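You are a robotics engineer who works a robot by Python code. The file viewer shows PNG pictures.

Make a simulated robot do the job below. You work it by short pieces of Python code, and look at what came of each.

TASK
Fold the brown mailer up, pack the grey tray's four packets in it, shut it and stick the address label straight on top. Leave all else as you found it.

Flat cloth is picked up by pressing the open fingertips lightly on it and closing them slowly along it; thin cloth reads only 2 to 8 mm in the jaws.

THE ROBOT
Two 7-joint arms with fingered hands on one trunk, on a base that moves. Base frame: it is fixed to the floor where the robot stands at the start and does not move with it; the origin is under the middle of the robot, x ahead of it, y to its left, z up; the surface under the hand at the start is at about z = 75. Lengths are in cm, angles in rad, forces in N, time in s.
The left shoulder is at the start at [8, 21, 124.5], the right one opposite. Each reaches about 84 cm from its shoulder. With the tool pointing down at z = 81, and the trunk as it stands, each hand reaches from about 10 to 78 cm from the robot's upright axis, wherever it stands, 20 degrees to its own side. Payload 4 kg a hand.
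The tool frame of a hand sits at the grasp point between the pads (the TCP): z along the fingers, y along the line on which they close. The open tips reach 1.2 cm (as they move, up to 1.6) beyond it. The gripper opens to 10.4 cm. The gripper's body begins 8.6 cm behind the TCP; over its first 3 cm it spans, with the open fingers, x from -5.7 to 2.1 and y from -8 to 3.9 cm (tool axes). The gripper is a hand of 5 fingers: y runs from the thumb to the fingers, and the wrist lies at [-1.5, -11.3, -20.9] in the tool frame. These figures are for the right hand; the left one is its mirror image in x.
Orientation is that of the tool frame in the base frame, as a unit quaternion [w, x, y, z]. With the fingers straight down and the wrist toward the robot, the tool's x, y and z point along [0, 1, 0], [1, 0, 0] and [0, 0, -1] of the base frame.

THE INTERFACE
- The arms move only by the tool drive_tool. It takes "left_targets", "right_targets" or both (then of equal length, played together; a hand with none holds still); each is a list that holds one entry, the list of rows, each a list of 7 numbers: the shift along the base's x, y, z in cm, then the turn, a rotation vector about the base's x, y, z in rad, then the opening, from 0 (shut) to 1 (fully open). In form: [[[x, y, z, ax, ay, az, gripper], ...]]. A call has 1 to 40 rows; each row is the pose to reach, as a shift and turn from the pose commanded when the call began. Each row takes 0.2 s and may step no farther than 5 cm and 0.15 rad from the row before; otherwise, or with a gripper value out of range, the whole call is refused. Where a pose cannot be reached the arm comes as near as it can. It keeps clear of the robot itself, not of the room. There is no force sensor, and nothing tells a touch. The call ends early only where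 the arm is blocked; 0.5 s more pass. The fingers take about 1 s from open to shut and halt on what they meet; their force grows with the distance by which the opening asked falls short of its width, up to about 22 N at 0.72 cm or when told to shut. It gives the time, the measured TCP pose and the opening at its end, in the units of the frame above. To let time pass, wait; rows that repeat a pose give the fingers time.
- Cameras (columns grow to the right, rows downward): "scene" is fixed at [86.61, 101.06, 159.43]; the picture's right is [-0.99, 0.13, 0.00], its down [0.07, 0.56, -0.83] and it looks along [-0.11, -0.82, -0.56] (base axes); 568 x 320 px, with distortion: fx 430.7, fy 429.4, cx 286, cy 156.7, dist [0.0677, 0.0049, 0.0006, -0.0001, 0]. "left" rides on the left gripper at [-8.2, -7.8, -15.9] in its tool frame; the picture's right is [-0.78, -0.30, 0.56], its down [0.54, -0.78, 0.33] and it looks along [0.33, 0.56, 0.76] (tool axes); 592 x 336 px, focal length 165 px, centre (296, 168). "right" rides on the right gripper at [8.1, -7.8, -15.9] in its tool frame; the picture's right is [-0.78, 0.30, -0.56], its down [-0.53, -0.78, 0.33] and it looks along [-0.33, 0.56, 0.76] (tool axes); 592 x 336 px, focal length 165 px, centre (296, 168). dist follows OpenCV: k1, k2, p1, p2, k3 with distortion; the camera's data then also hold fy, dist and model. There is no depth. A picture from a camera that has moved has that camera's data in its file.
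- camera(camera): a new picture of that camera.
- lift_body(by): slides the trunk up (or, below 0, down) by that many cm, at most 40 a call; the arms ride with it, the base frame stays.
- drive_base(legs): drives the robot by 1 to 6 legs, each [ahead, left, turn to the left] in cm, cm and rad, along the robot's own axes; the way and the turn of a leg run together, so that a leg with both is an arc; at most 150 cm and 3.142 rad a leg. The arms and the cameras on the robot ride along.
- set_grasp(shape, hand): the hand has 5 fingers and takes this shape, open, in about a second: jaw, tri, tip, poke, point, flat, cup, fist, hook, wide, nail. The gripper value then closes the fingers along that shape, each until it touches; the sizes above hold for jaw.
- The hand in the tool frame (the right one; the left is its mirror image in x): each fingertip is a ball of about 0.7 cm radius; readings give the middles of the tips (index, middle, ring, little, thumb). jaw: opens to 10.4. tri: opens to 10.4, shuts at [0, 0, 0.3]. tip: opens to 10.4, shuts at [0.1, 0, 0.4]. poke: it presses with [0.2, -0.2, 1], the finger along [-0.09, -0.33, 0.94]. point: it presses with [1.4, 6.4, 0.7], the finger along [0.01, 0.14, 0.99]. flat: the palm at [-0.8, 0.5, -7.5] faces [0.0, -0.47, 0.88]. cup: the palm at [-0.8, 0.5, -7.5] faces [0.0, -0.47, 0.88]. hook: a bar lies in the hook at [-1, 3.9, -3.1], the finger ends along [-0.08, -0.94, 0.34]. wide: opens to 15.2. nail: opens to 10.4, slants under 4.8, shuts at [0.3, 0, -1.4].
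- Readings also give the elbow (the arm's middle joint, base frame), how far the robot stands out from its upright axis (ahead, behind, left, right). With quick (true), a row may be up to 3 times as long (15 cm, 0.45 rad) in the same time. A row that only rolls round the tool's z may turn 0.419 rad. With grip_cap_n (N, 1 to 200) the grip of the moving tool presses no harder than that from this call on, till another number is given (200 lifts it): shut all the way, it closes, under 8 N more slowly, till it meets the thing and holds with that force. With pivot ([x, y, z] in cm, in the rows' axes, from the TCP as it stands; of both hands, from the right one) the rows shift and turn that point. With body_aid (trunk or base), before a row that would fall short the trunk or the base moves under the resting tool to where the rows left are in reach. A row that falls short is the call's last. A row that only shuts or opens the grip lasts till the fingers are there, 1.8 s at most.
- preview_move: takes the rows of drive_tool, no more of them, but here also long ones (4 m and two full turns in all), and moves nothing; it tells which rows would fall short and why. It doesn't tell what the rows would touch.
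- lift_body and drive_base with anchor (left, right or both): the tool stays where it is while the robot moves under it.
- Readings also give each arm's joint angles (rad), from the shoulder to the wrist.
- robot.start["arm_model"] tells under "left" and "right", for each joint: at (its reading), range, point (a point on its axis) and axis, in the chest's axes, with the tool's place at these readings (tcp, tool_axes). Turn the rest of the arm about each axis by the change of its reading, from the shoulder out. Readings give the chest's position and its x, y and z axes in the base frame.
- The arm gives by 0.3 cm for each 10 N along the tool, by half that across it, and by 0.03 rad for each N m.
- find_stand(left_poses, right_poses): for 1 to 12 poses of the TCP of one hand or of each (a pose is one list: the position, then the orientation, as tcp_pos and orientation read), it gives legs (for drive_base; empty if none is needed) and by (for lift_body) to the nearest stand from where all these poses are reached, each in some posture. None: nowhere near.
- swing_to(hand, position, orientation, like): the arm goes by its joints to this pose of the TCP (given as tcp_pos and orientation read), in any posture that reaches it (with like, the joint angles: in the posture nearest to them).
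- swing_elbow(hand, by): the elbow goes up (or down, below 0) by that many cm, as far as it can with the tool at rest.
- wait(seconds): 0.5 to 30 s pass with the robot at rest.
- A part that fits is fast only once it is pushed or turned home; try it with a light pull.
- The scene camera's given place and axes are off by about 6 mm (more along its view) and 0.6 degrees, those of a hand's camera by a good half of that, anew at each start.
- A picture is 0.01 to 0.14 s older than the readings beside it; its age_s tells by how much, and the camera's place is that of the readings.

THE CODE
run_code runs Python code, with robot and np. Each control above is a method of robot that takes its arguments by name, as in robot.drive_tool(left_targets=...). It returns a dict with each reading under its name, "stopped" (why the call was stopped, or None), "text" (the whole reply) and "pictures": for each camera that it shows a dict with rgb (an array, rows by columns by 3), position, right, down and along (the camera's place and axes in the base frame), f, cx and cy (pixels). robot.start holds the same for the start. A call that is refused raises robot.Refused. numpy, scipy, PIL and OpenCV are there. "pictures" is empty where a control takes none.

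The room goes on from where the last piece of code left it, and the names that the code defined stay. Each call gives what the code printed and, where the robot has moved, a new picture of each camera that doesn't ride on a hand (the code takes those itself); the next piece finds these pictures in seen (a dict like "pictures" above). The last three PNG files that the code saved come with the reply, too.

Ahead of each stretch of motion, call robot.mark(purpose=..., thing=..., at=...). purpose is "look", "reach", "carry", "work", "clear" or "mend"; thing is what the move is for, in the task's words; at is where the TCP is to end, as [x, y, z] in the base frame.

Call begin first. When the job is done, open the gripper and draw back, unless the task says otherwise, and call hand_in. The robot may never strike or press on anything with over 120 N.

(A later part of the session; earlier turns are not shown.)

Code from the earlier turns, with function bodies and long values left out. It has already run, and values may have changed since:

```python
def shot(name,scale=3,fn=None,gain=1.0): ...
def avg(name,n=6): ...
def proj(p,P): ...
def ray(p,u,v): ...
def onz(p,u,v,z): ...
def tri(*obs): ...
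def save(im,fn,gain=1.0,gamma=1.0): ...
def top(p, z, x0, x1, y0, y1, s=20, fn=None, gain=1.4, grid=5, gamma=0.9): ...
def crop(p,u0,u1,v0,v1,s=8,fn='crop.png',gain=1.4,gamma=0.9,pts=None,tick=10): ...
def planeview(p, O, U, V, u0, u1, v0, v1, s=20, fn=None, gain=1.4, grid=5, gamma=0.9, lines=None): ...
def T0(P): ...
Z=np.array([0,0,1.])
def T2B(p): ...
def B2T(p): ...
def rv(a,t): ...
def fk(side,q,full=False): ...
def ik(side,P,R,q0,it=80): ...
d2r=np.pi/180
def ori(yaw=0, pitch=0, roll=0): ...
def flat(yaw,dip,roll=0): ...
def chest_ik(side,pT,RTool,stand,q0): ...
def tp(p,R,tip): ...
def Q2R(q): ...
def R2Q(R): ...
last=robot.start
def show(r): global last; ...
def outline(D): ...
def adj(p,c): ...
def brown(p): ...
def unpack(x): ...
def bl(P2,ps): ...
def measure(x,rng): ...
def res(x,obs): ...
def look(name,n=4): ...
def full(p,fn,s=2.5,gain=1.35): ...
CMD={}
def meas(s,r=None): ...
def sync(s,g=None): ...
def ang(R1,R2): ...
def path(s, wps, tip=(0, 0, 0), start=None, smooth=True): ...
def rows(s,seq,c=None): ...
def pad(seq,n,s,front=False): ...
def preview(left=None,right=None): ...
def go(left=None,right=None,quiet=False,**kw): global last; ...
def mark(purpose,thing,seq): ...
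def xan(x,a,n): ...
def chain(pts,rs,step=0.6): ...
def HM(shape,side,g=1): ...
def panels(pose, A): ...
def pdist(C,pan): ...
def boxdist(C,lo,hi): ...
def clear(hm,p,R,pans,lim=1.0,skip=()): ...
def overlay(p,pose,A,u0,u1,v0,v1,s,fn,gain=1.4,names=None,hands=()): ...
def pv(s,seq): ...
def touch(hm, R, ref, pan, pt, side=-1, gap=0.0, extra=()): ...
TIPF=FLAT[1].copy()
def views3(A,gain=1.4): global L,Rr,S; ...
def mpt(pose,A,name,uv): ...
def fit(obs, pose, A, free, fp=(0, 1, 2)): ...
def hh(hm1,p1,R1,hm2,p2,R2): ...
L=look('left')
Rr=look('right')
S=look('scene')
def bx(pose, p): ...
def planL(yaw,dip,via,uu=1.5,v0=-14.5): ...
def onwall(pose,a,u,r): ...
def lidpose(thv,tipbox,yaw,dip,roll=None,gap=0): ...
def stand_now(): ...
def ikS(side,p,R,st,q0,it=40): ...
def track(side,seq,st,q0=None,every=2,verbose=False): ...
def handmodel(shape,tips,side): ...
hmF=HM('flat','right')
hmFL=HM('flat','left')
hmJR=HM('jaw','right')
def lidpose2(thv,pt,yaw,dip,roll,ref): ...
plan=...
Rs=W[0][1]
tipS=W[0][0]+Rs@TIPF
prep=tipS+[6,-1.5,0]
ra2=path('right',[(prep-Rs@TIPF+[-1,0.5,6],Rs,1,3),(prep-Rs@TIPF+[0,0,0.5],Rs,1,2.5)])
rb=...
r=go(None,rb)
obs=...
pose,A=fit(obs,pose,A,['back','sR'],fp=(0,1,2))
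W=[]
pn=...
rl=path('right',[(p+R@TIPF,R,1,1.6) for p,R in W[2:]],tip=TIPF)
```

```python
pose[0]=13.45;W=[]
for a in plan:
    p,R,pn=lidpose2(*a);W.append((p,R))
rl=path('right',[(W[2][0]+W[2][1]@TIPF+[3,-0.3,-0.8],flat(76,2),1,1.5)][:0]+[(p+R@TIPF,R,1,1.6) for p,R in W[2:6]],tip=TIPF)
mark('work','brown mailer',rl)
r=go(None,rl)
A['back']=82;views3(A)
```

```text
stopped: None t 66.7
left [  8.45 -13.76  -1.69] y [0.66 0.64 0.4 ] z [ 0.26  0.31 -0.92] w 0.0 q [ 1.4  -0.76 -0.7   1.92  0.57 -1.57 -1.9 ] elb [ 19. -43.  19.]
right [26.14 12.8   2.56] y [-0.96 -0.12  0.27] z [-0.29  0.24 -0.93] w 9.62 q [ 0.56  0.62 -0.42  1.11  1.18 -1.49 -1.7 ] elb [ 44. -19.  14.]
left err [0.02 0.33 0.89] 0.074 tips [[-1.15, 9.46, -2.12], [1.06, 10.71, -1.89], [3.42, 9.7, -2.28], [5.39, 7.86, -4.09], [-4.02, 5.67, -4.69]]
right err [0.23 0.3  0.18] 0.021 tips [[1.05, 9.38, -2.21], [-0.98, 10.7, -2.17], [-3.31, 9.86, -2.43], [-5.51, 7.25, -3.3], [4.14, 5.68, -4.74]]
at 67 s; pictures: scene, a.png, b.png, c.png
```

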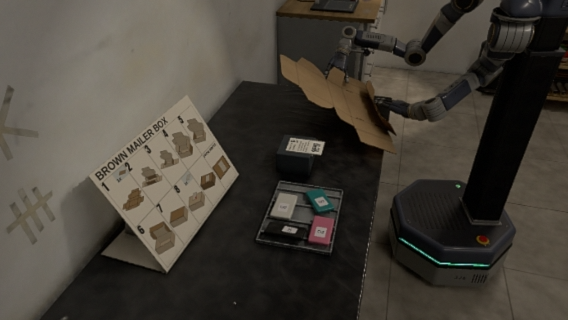

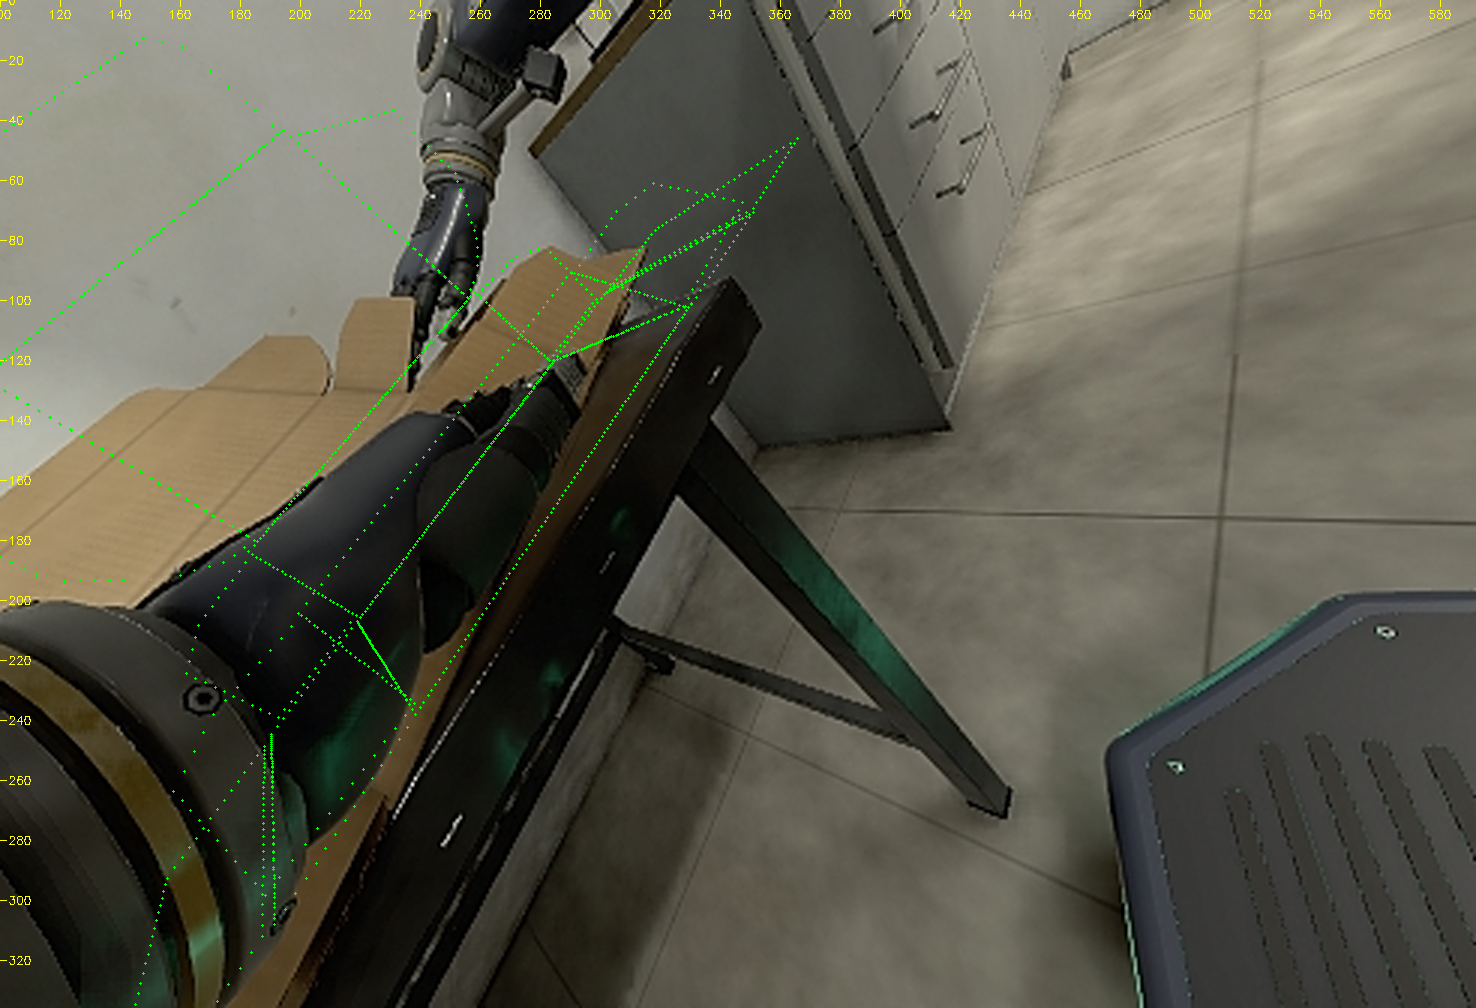

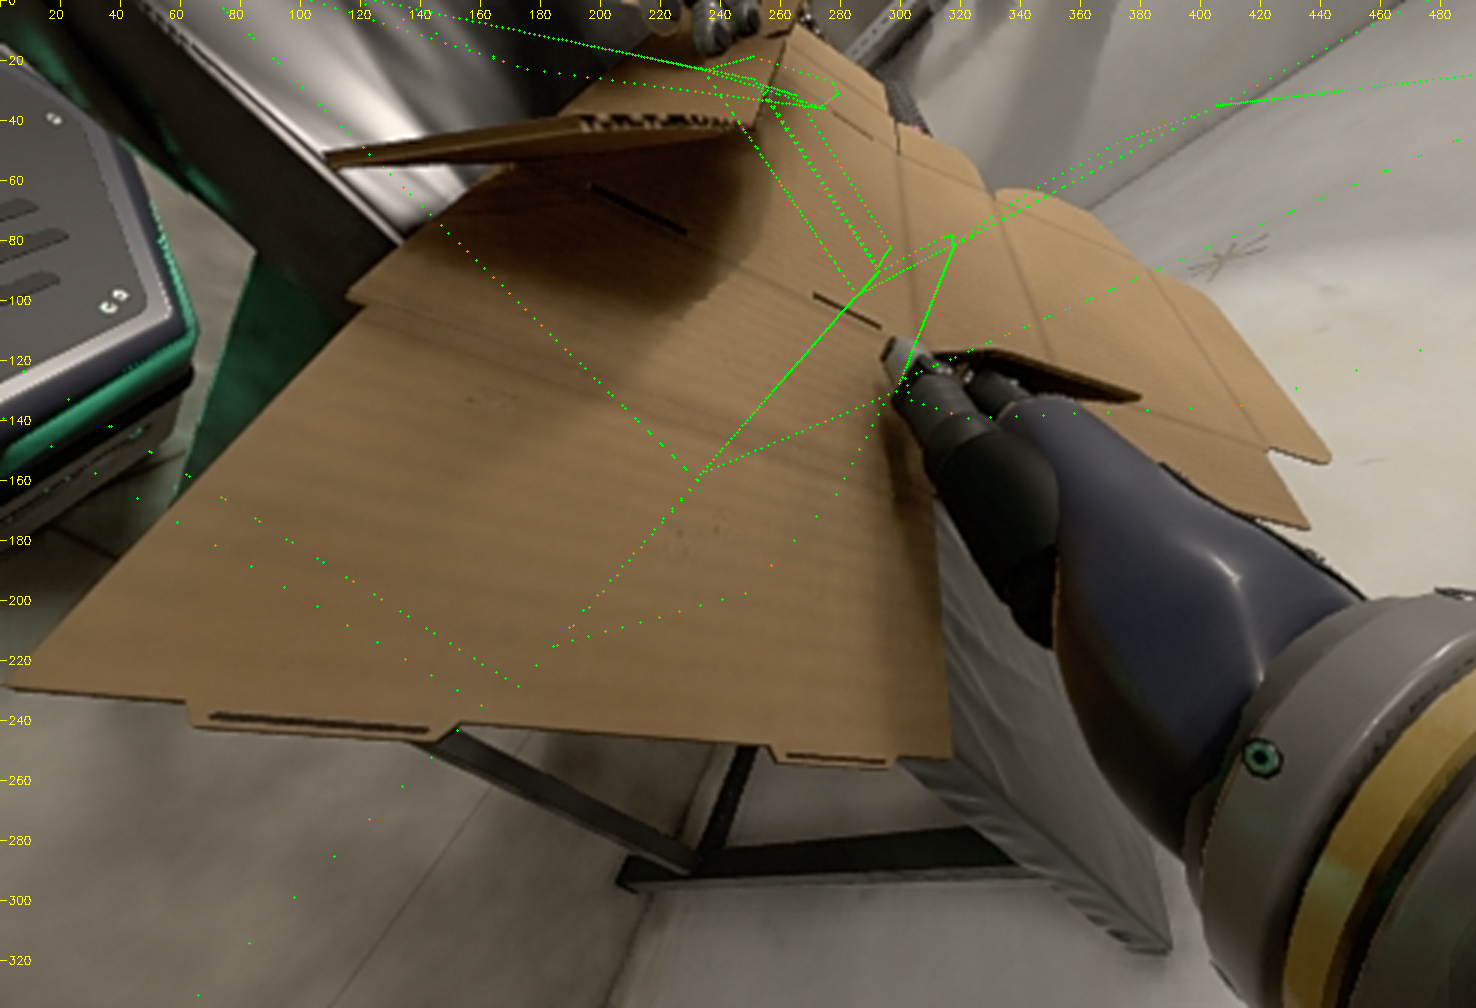

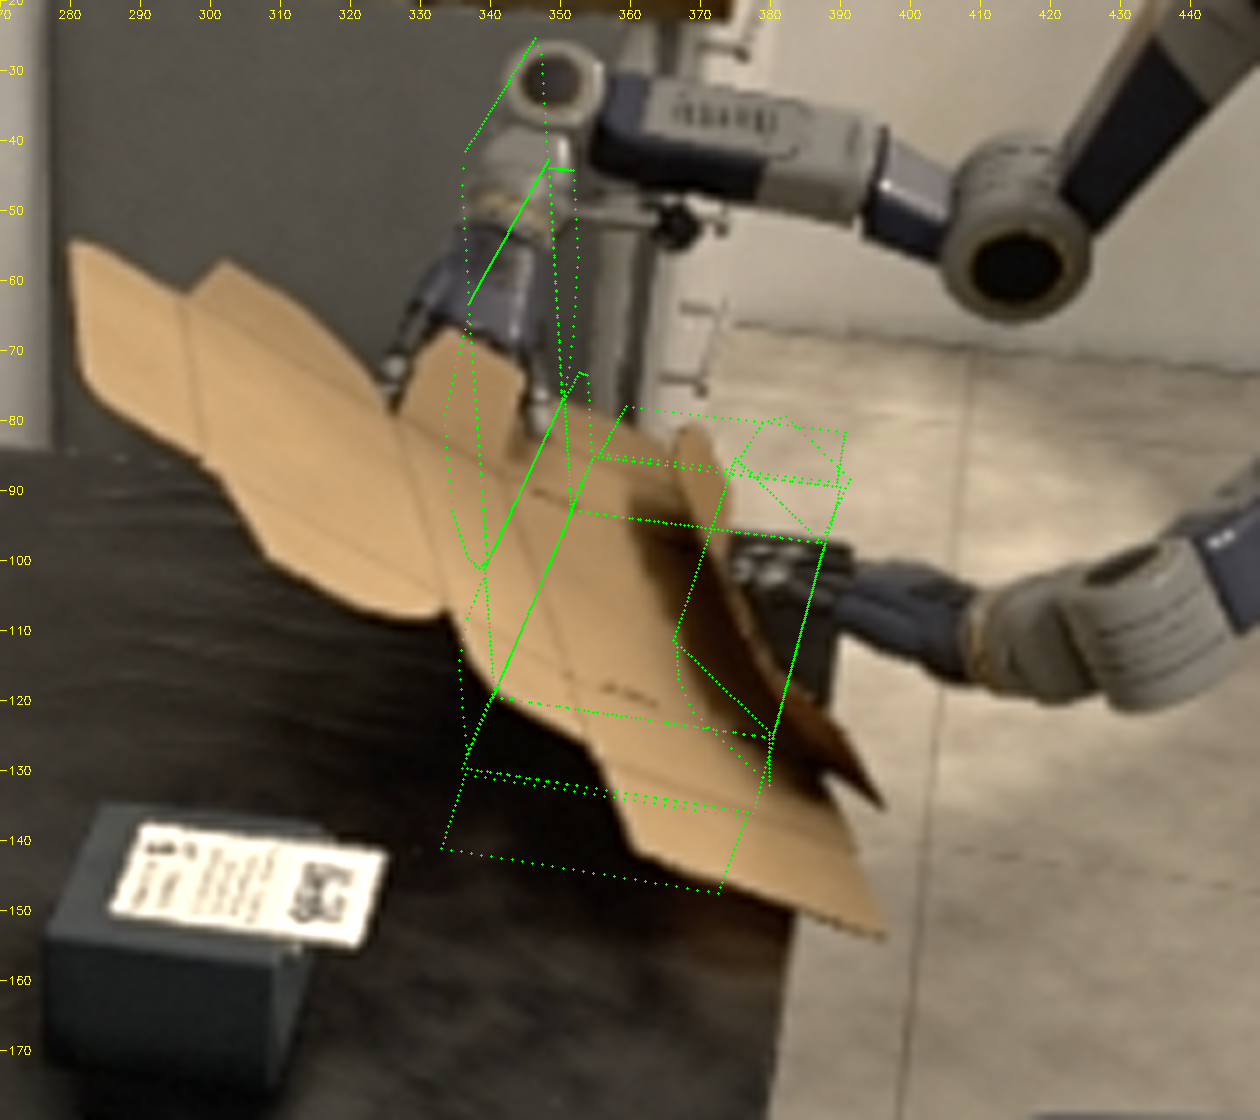

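```python
def panels(pose,A):
    # pose (u,v,deg,z[,pitch about the front crease, roll]); returns name -> (R,t,poly2d)
    def hinge(par,pt,ax,a):
        R,t=par;Rh=rv(ax,a*d2r);pt=np.array([*pt,0.]);return R@Rh,t+R@(pt-Rh@pt)
    base=(rv(Z,pose[2]*d2r),np.array([pose[0],pose[1],pose[3]]));o={}
    if len(pose)>4: base=hinge(hinge(base,(0,-7.7),[1,0,0],pose[4]),(0,0),[0,1,0],pose[5])
    def rect(u0,u1,v0,v1):return [(u0,v0),(u1,v0),(u1,v1),(u0,v1)]
    o['base']=(*base,rect(-12.1,12.1,-7.7,7.7))
    fr=hinge(base,(0,-7.7),[-1,0,0],A['front']);o['front']=(*fr,rect(-11.8,11.8,-15.43,-7.7))
    bk=hinge(base,(0,7.7),[1,0,0],A['back']);o['back']=(*bk,rect(-11.8,11.8,7.7,15.45))
    ld=hinge(bk,(0,15.45),[1,0,0],A['lid']);o['lid']=(*ld,rect(-11.05,11.05,15.45,30.3))
    o['tuck']=(*hinge(ld,(0,30.3),[1,0,0],A['tuck']),[(-10.8,30.3),(10.8,30.3),(10.6,36.5),(9.3,37.8),(-9.3,37.8),(-10.6,36.5)])
    for s,c in((1,'R'),(-1,'L')):
        m=lambda P:[(s*u,v) for u,v in P]
        o['eF'+c]=(*hinge(fr,(s*11.8,0),[0,-s,0],A['eF'+c]),m([(11.8,-8),(19.1,-8),(19.1,-13.7),(16.6,-14.9),(11.8,-15.2)]))
        o['eB'+c]=(*hinge(bk,(s*11.8,0),[0,-s,0],A['eB'+c]),m([(11.8,8),(19.1,8),(19.1,13.7),(16.6,14.9),(11.8,15.2)]))
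        o['d'+c]=(*hinge(ld,(s*11.05,0),[0,-s,0],A['d'+c]),m([(11.05,15.6),(13,16.1),(15.3,17.8),(18,21.8),(18,27.2),(11.05,29.8)]))
        sw=hinge(base,(s*12.1,0),[0,-s,0],A['s'+c]);o['s'+c]=(*sw,m(rect(12.1,20.1,-7.75,7.75)))
        tp_=hinge(sw,(s*20.1,0),[0,-s,0],A['t'+c]);o['t'+c]=(*tp_,m(rect(20.1,20.72,-7.45,7.45)))
        o['i'+c]=(*hinge(tp_,(s*20.72,0),[0,-s,0],A['i'+c]),m([(20.72,-7.45),(28.28,-7.1),(28.28,7.1),(20.72,7.45)]))
    return o
obs=[(Rr,'base',(11.47,-4.05),(213,70)),(Rr,'base',(11.47,4.05),(282.5,103.5)),(Rr,'base',(-11.47,4.05),(284,41.5)),(Rr,'iR',(28.28,7.1),(317,253)),(Rr,'iR',(28.28,-7.1),(2,229)),(Rr,'sR',(20.1,-7.75),(115,99)),(Rr,'dR',(18,27.2),(437,176)),(Rr,'lid',(11,30.2),(423,149)),
(Rr,'front',(11.8,-15.43),(252,42)),(Rr,'eFR',(19.1,-8),(109,53)),(Rr,'eBR',(19.1,13.7),(380,133)),
(S,'iL',(-28.28,7.1),(360.5,142)),(S,'iL',(-28.28,-7.1),(396.5,154)),(S,'base',(-11.47,4.05),(360,119.5)),(S,'dL',(-18,27.2),(308.5,99.5)),(S,'dR',(18,27.2),(302,57.5)),(S,'eFL',(-19.1,-8),(396.5,135.5)),(L,'eBR',(19.1,8),(238,99)),(L,'dR',(18,27.2),(189,112))]
pose,A=fit(obs,[12,-2,18,0,13,0],{**A,'back':15},['back','sR','lid','front','eFR','eFL','eBR','dR','sL'],fp=(0,1,2,3,4,5))
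print(clear(hmF,*meas('right'),panels(pose,A),1.5),clear(hmFL,*meas('left'),panels(pose,A),1.5))
overlay(L,pose,A,100,400,20,336,4,'a.png');overlay(Rr,pose,A,0,492,0,336,3,'b.png');overlay(S,pose,A,270,450,20,180,7,'c.png',1.8)
```

```text
pose [ 7.64 -1.67 17.66  0.31 22.18 -0.66] {'back': np.float64(7.3), 'sR': np.float64(-0.9), 'lid': np.float64(4.7), 'front': np.float64(145.8), 'eFR': np.float64(-14.9), 'eFL': np.float64(-12.8), 'eBR': np.float64(39.0), 'dR': np.float64(6.7), 'sL': np.float64(-1.6)} res [ 1.2 -0.9  0.5  0.2  0.1  1.5 -0.8  0.5  0.1 -0.6  2.1 -1.5  0.1  0.5
 -0.   0.3  1.   0.7 -2.6  1.6  1.7  0.6  1.2  1.   1.8  1.   1.1 -0.1
  1.6  1.1  1.5 -0.3  1.   1.4  0.8 -0.9  1.  -0.5]
['base-index 1.3', 'back-middle 0.4', 'eBR-index 0.3', 'sR-index 0.8'] ['front-little -0.7']
at 67 s; pictures: a.png, b.png, c.png
```

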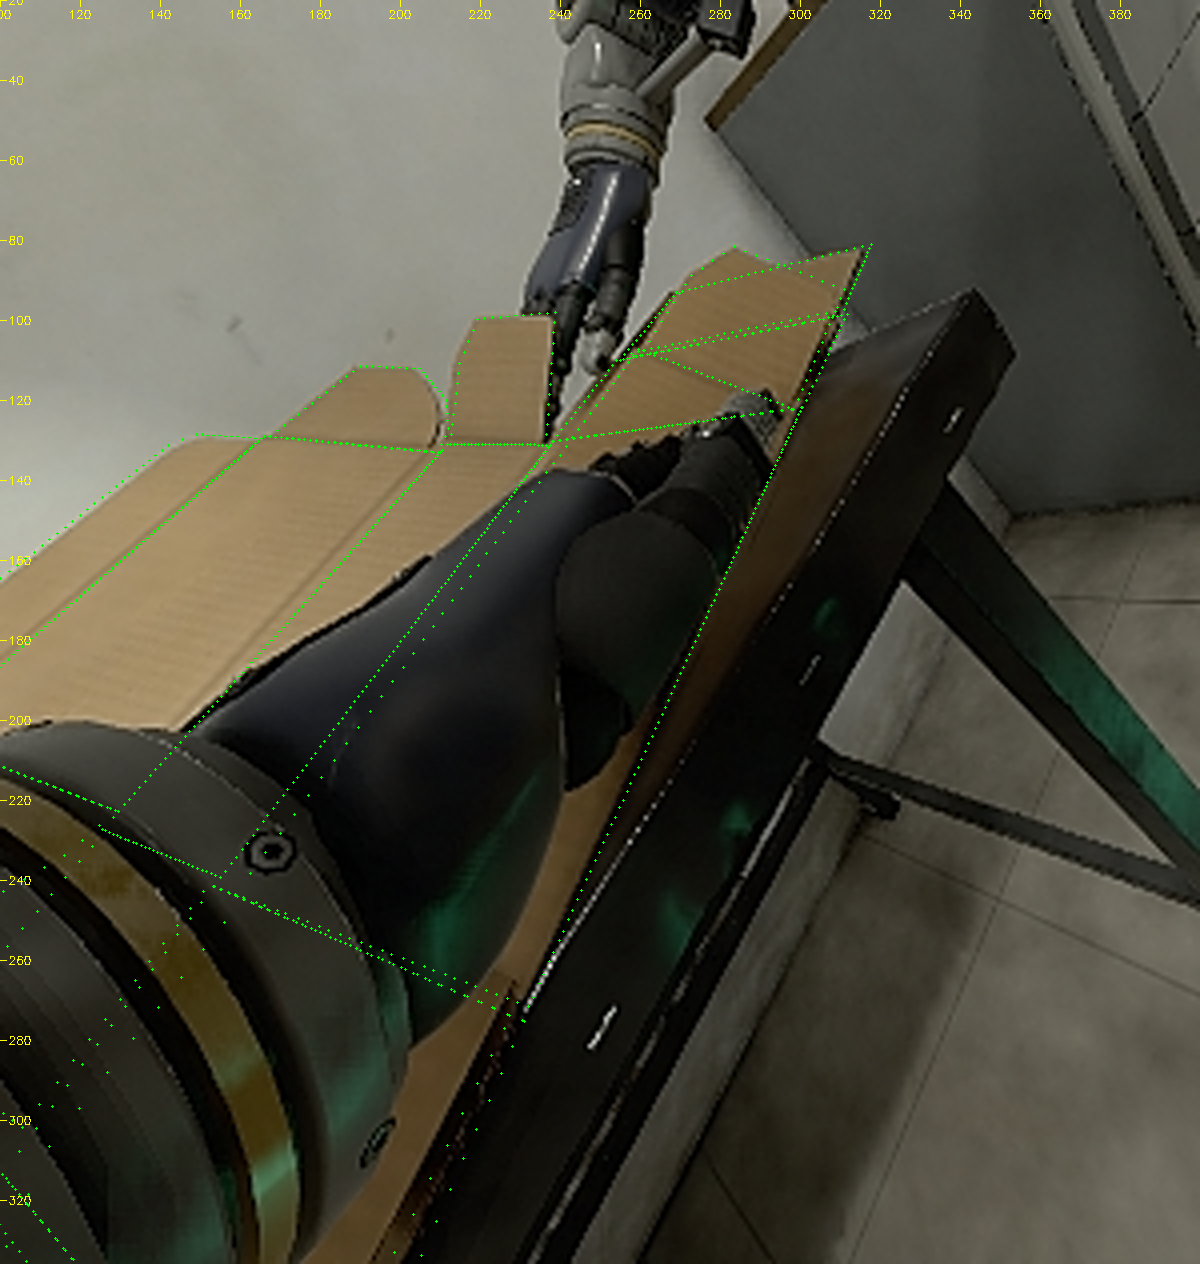

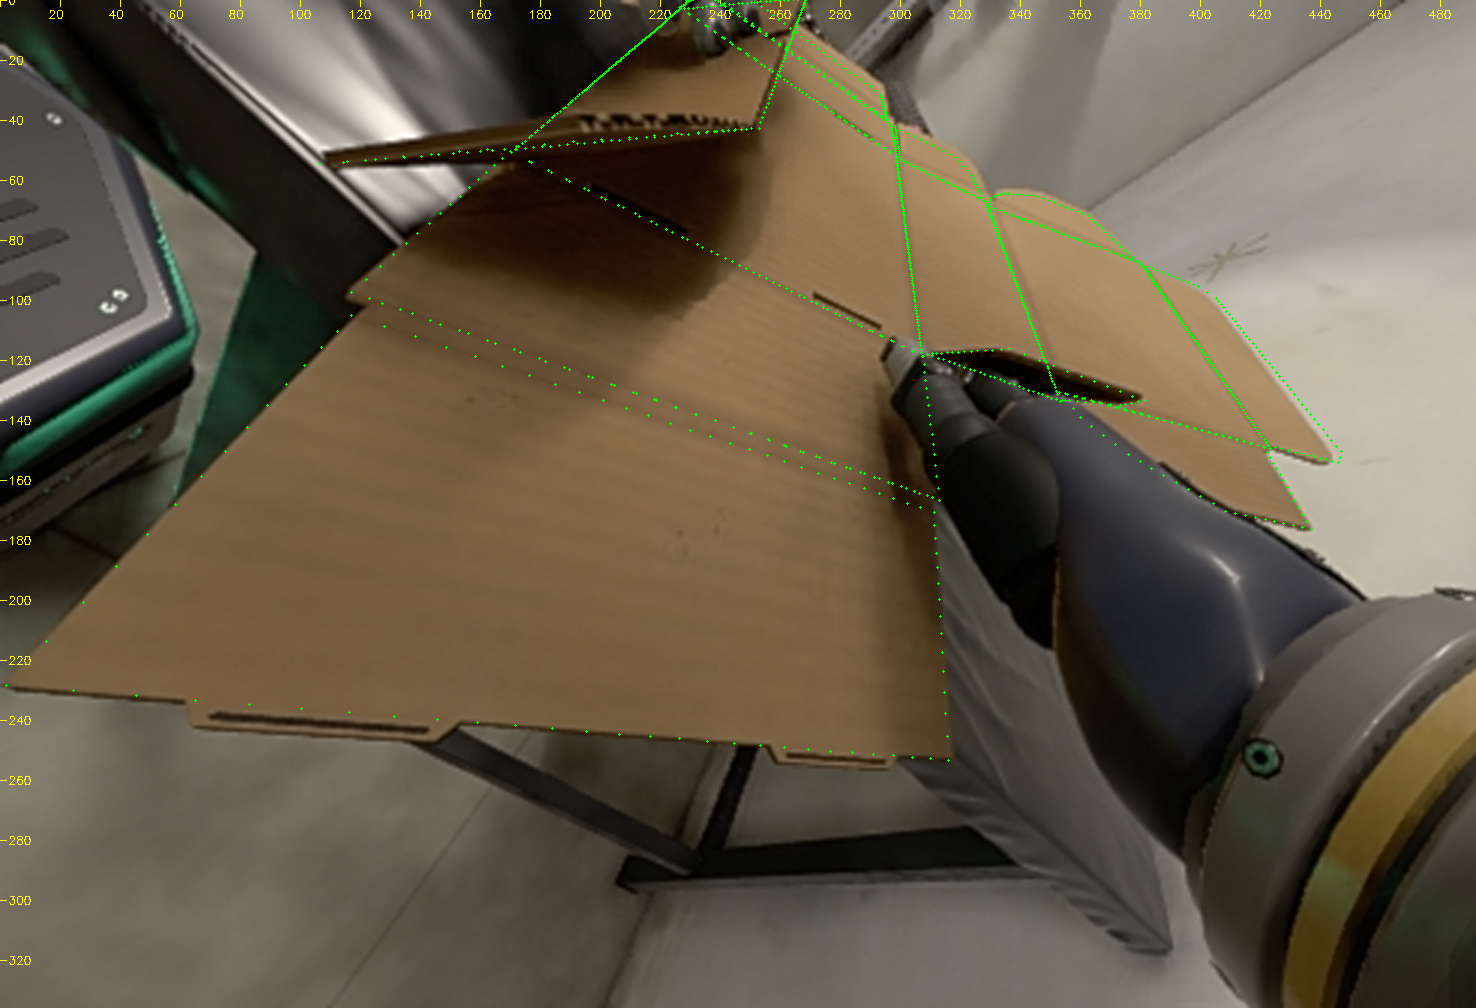

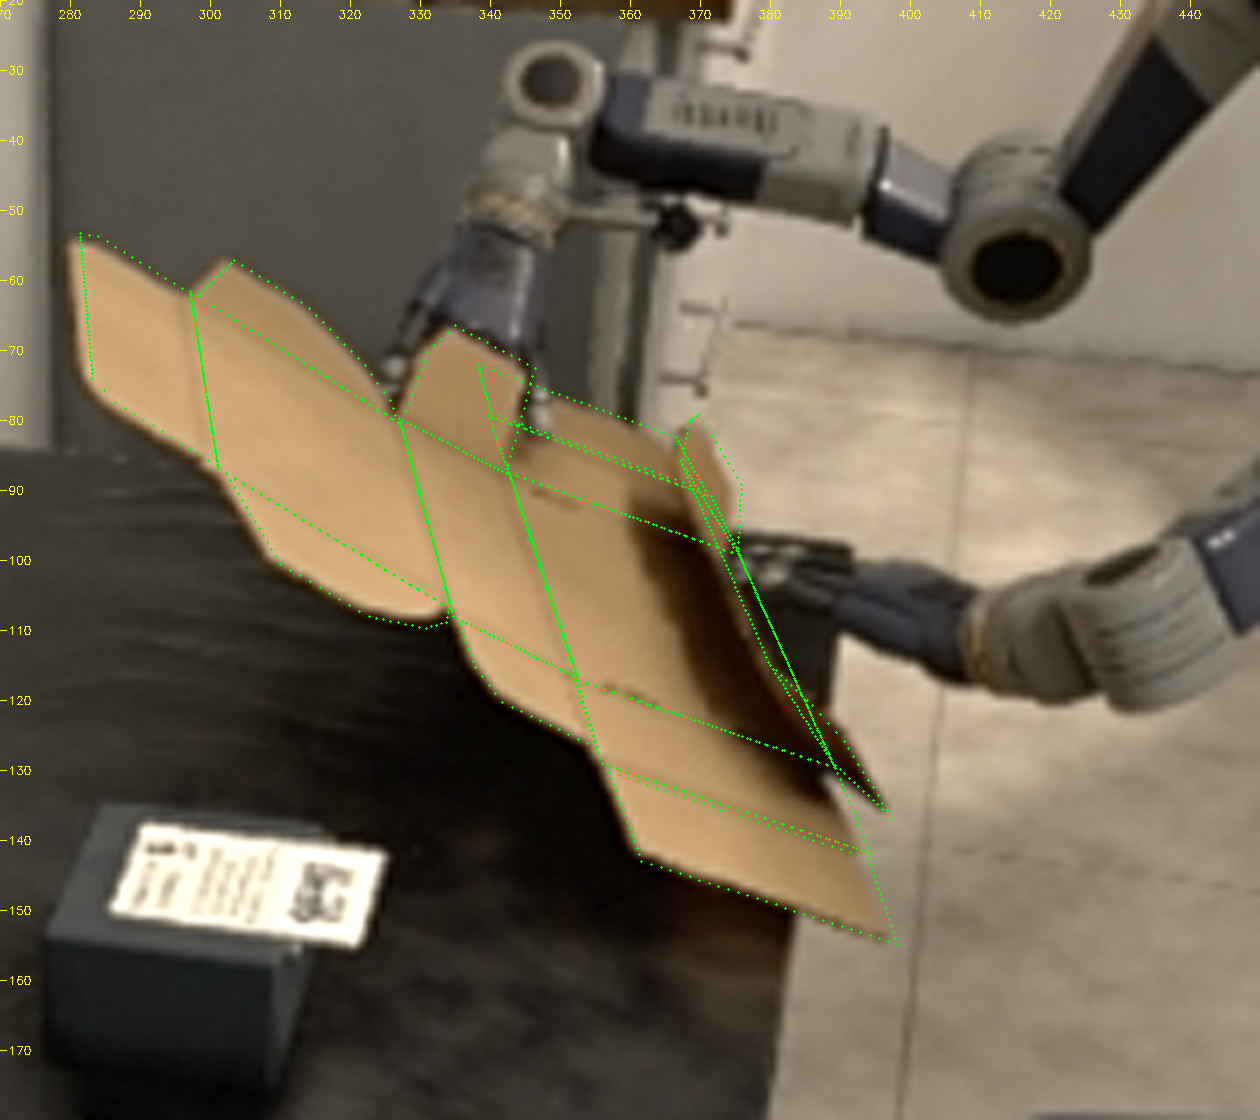

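```python
def inpanel(hm,p,R,pan,which):
    S_,lab=hm;C=p+S_[:,:3]@R.T;q=(C-pan[1])@pan[0]
    for w in which:
        k=np.where(lab==w)[0];print('  ',w,[tuple(float(v) for v in q[i].round(1)) for i in (k[0],k[len(k)//2],k[-1])])
pn=panels(pose,A);hmFc=handmodel('flat',last['right_fingertips'],'right')
print('R in base frame');inpanel(hmFc,*meas('right'),pn['base'],['index','middle','ring','little','thumb','cam','wrist'])
print('L in front wall');inpanel(handmodel('flat',last['left_fingertips'],'left'),*meas('left'),pn['front'],['index','middle','ring','little'])
for nm,uv in[('base',(-12,-7.7)),('base',(12,-7.7)),('base',(12,7.7)),('base',(-12,7.7)),('iL',(-28,-7)),('iR',(28,-7))]: print(nm,uv,B2T(mpt(pose,A,nm,uv)).round(1))
crop(Rr,260,400,80,200,s=10,fn='a.png',gain=1.8);crop(L,200,300,70,150,s=12,fn='b.png');
```

```text
R in base frame
   index [(20.4, 8.2, 3.4), (16.3, 9.1, 2.3), (13.3, 9.5, -0.1)]
   middle [(20.3, 10.2, 3.1), (16.0, 11.2, 2.0), (12.6, 11.8, -0.1)]
   ring [(21.3, 11.9, 3.0), (17.4, 12.9, 1.4), (14.0, 13.8, -0.2)]
   little [(22.7, 13.4, 2.9), (19.4, 14.6, 1.8), (17.2, 15.3, -0.1)]
   thumb [(26.9, 5.5, 4.3), (21.6, 5.1, 3.0), (16.6, 5.7, 2.0)]
   cam [(31.5, -1.5, 11.5), (31.5, -1.5, 11.5), (31.5, -1.5, 11.5)]
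   wrist [(31.0, 8.5, 8.4), (34.9, 7.9, 11.6), (37.6, 7.4, 13.8)]
L in front wall
   index [(-2.3, -9.6, -7.4), (1.6, -10.2, -5.6), (4.7, -9.8, -3.4)]
   middle [(-2.6, -10.8, -5.8), (1.3, -11.2, -3.6), (4.8, -11.5, -1.5)]
   ring [(-4.0, -11.6, -4.7), (-0.4, -12.3, -2.5), (2.8, -12.4, -0.2)]
   little [(-5.7, -12.2, -3.7), (-2.6, -13.5, -2.1), (-0.3, -13.6, -0.3)]
base (-12, -7.7) [ -1.5 -12.6   0.2]
base (12, -7.7) [21.4 -5.4  0.4]
base (12, 7.7) [17.1  8.2  6.2]
base (-12, 7.7) [-5.8  1.   6. ]
iL (-28, -7) [-17.  -16.6  -0.1]
iR (28, -7) [36.5  0.1  0.6]
at 67 s; pictures: a.png, b.png
```

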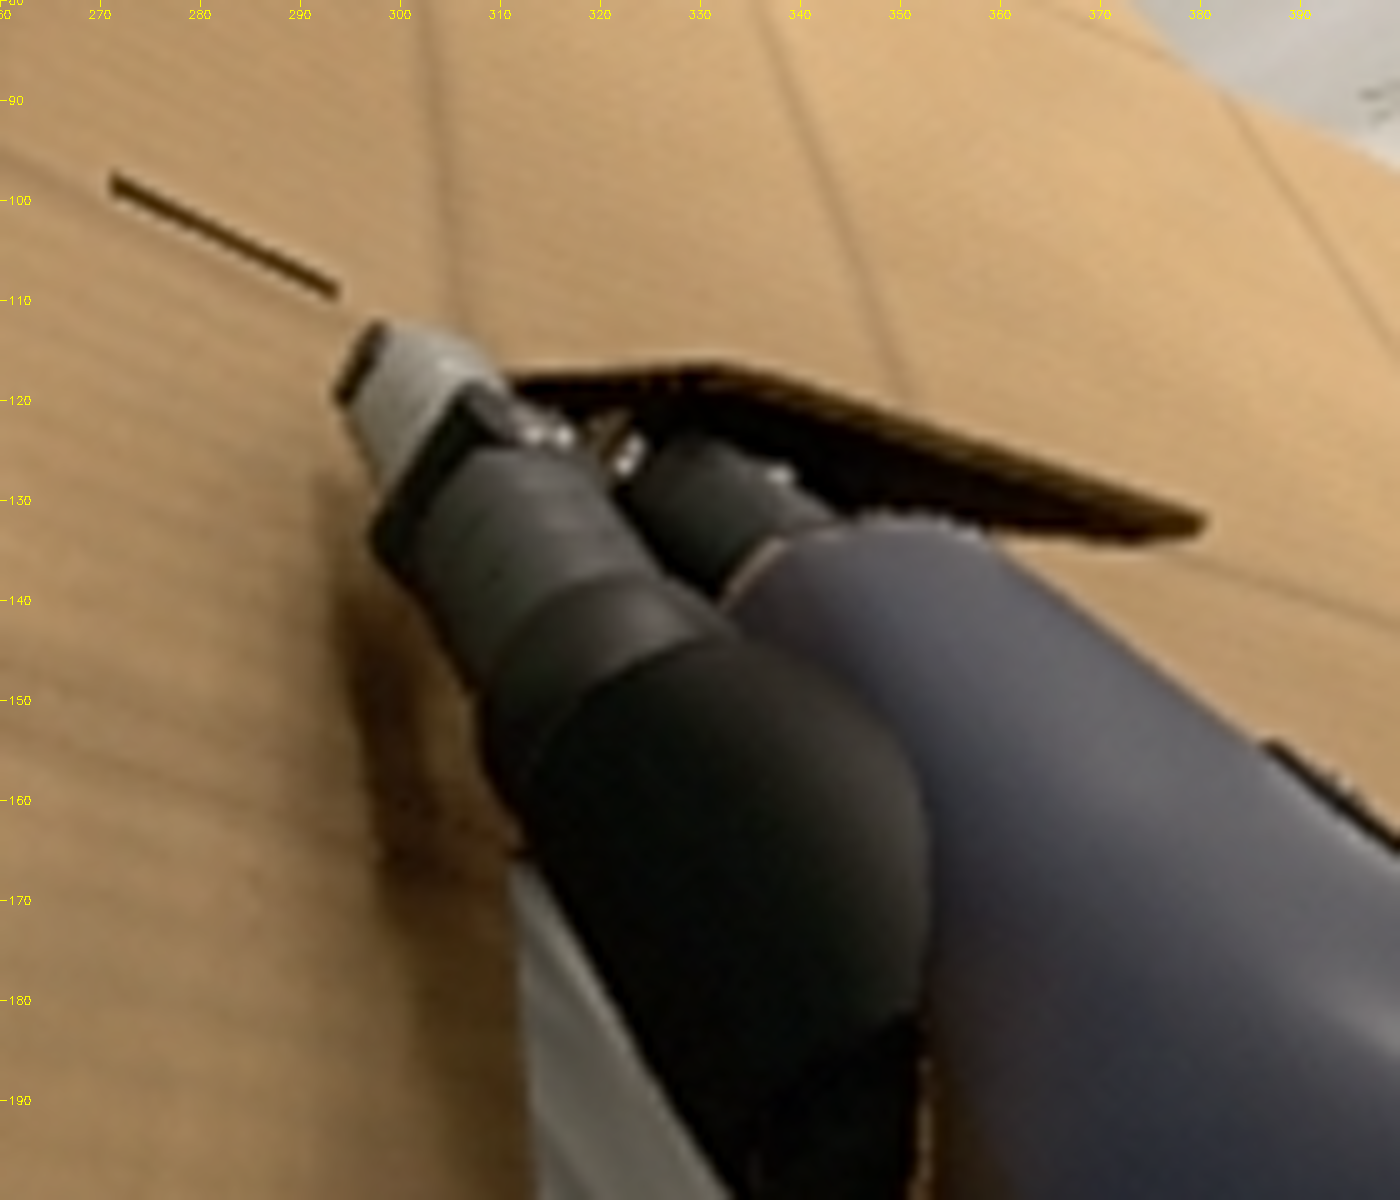

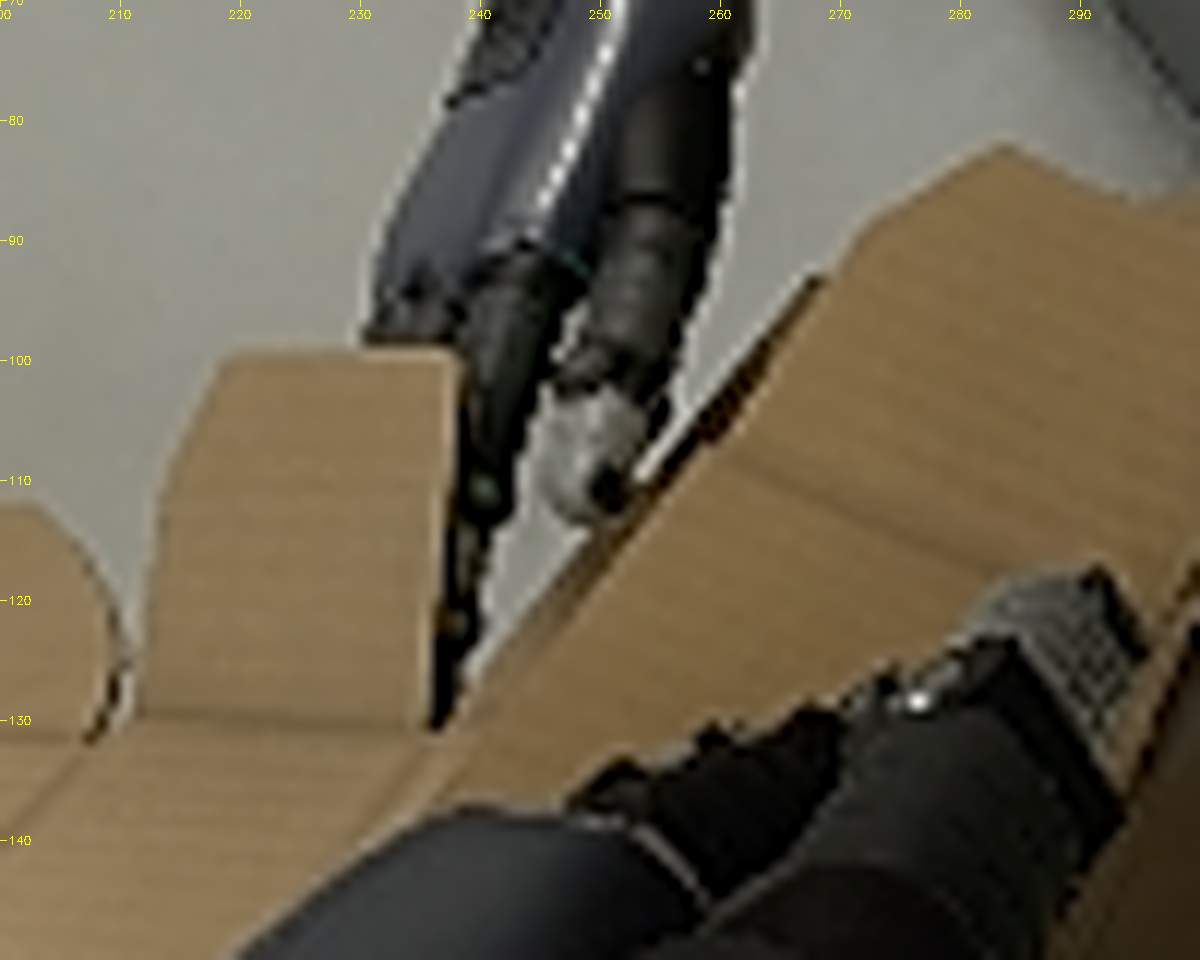

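```python
Rbase=pn['base'][0]
pR,RR,_=CMD['right'];tip0=pR+RR@TIPF
def lev(a): return rv(Rbase[:,1],a*d2r)@RR
print((lev(14)@[-1.5,-11.3,-20.9]-RR@[-1.5,-11.3,-20.9]).round(1))
rp=path('right',[(tip0+Rbase@[-0.5,-0.7,-0.4],lev(14),1,0.8),(tip0+Rbase@[-3.0,-0.9,-1.2],lev(17),1,0.8)],tip=TIPF)
print(len(rp),pv('right',rp));inpanel(hmF,*rp[-1][:2],pn['base'],['index','middle','thumb','cam','wrist'])
mark('mend','brown mailer',rp)
r=go(None,rp)
views3(A)
```

```text
[ 3.2  2.7 -4. ]
6 every row is in reach
   index [(17.9, 7.1, -0.3), (13.6, 7.8, -0.4), (10.0, 8.2, -1.6)]
   middle [(17.7, 9.1, -0.6), (13.2, 9.9, -0.8), (9.3, 10.4, -1.6)]
   thumb [(24.4, 4.4, -1.4), (19.0, 4.0, -1.1), (13.9, 4.5, -0.6)]
   cam [(31.1, -2.4, 4.0), (31.1, -2.4, 4.0), (31.1, -2.4, 4.0)]
   wrist [(29.5, 7.6, 1.2), (34.3, 7.0, 3.1), (37.4, 6.7, 4.4)]
stopped: None t 68.4
left [  8.44 -13.88  -1.79] y [0.66 0.64 0.4 ] z [ 0.26  0.3  -0.92] w 0.0 q [ 1.4  -0.76 -0.7   1.92  0.56 -1.56 -1.89] elb [ 19. -43.  19.]
right [21.79 12.26 -1.39] y [-0.83 -0.18  0.52] z [-0.54  0.11 -0.83] w 9.62 q [ 0.44  0.7  -0.33  0.67  1.43 -1.52 -2.  ] elb [ 42. -16.  16.]
left err [0.01 0.21 0.79] 0.069 tips [[-1.15, 9.46, -2.12], [1.06, 10.71, -1.89], [3.34, 9.81, -2.44], [5.44, 7.43, -3.37], [-4.02, 5.67, -4.69]]
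right err [0.34 0.53 0.12] 0.026 tips [[0.99, 9.48, -2.35], [-1.1, 10.34, -1.54], [-3.31, 9.86, -2.43], [-5.44, 7.43, -3.47], [4.11, 5.69, -4.8]]
at 68 s; pictures: scene, a.png, b.png, c.png
```

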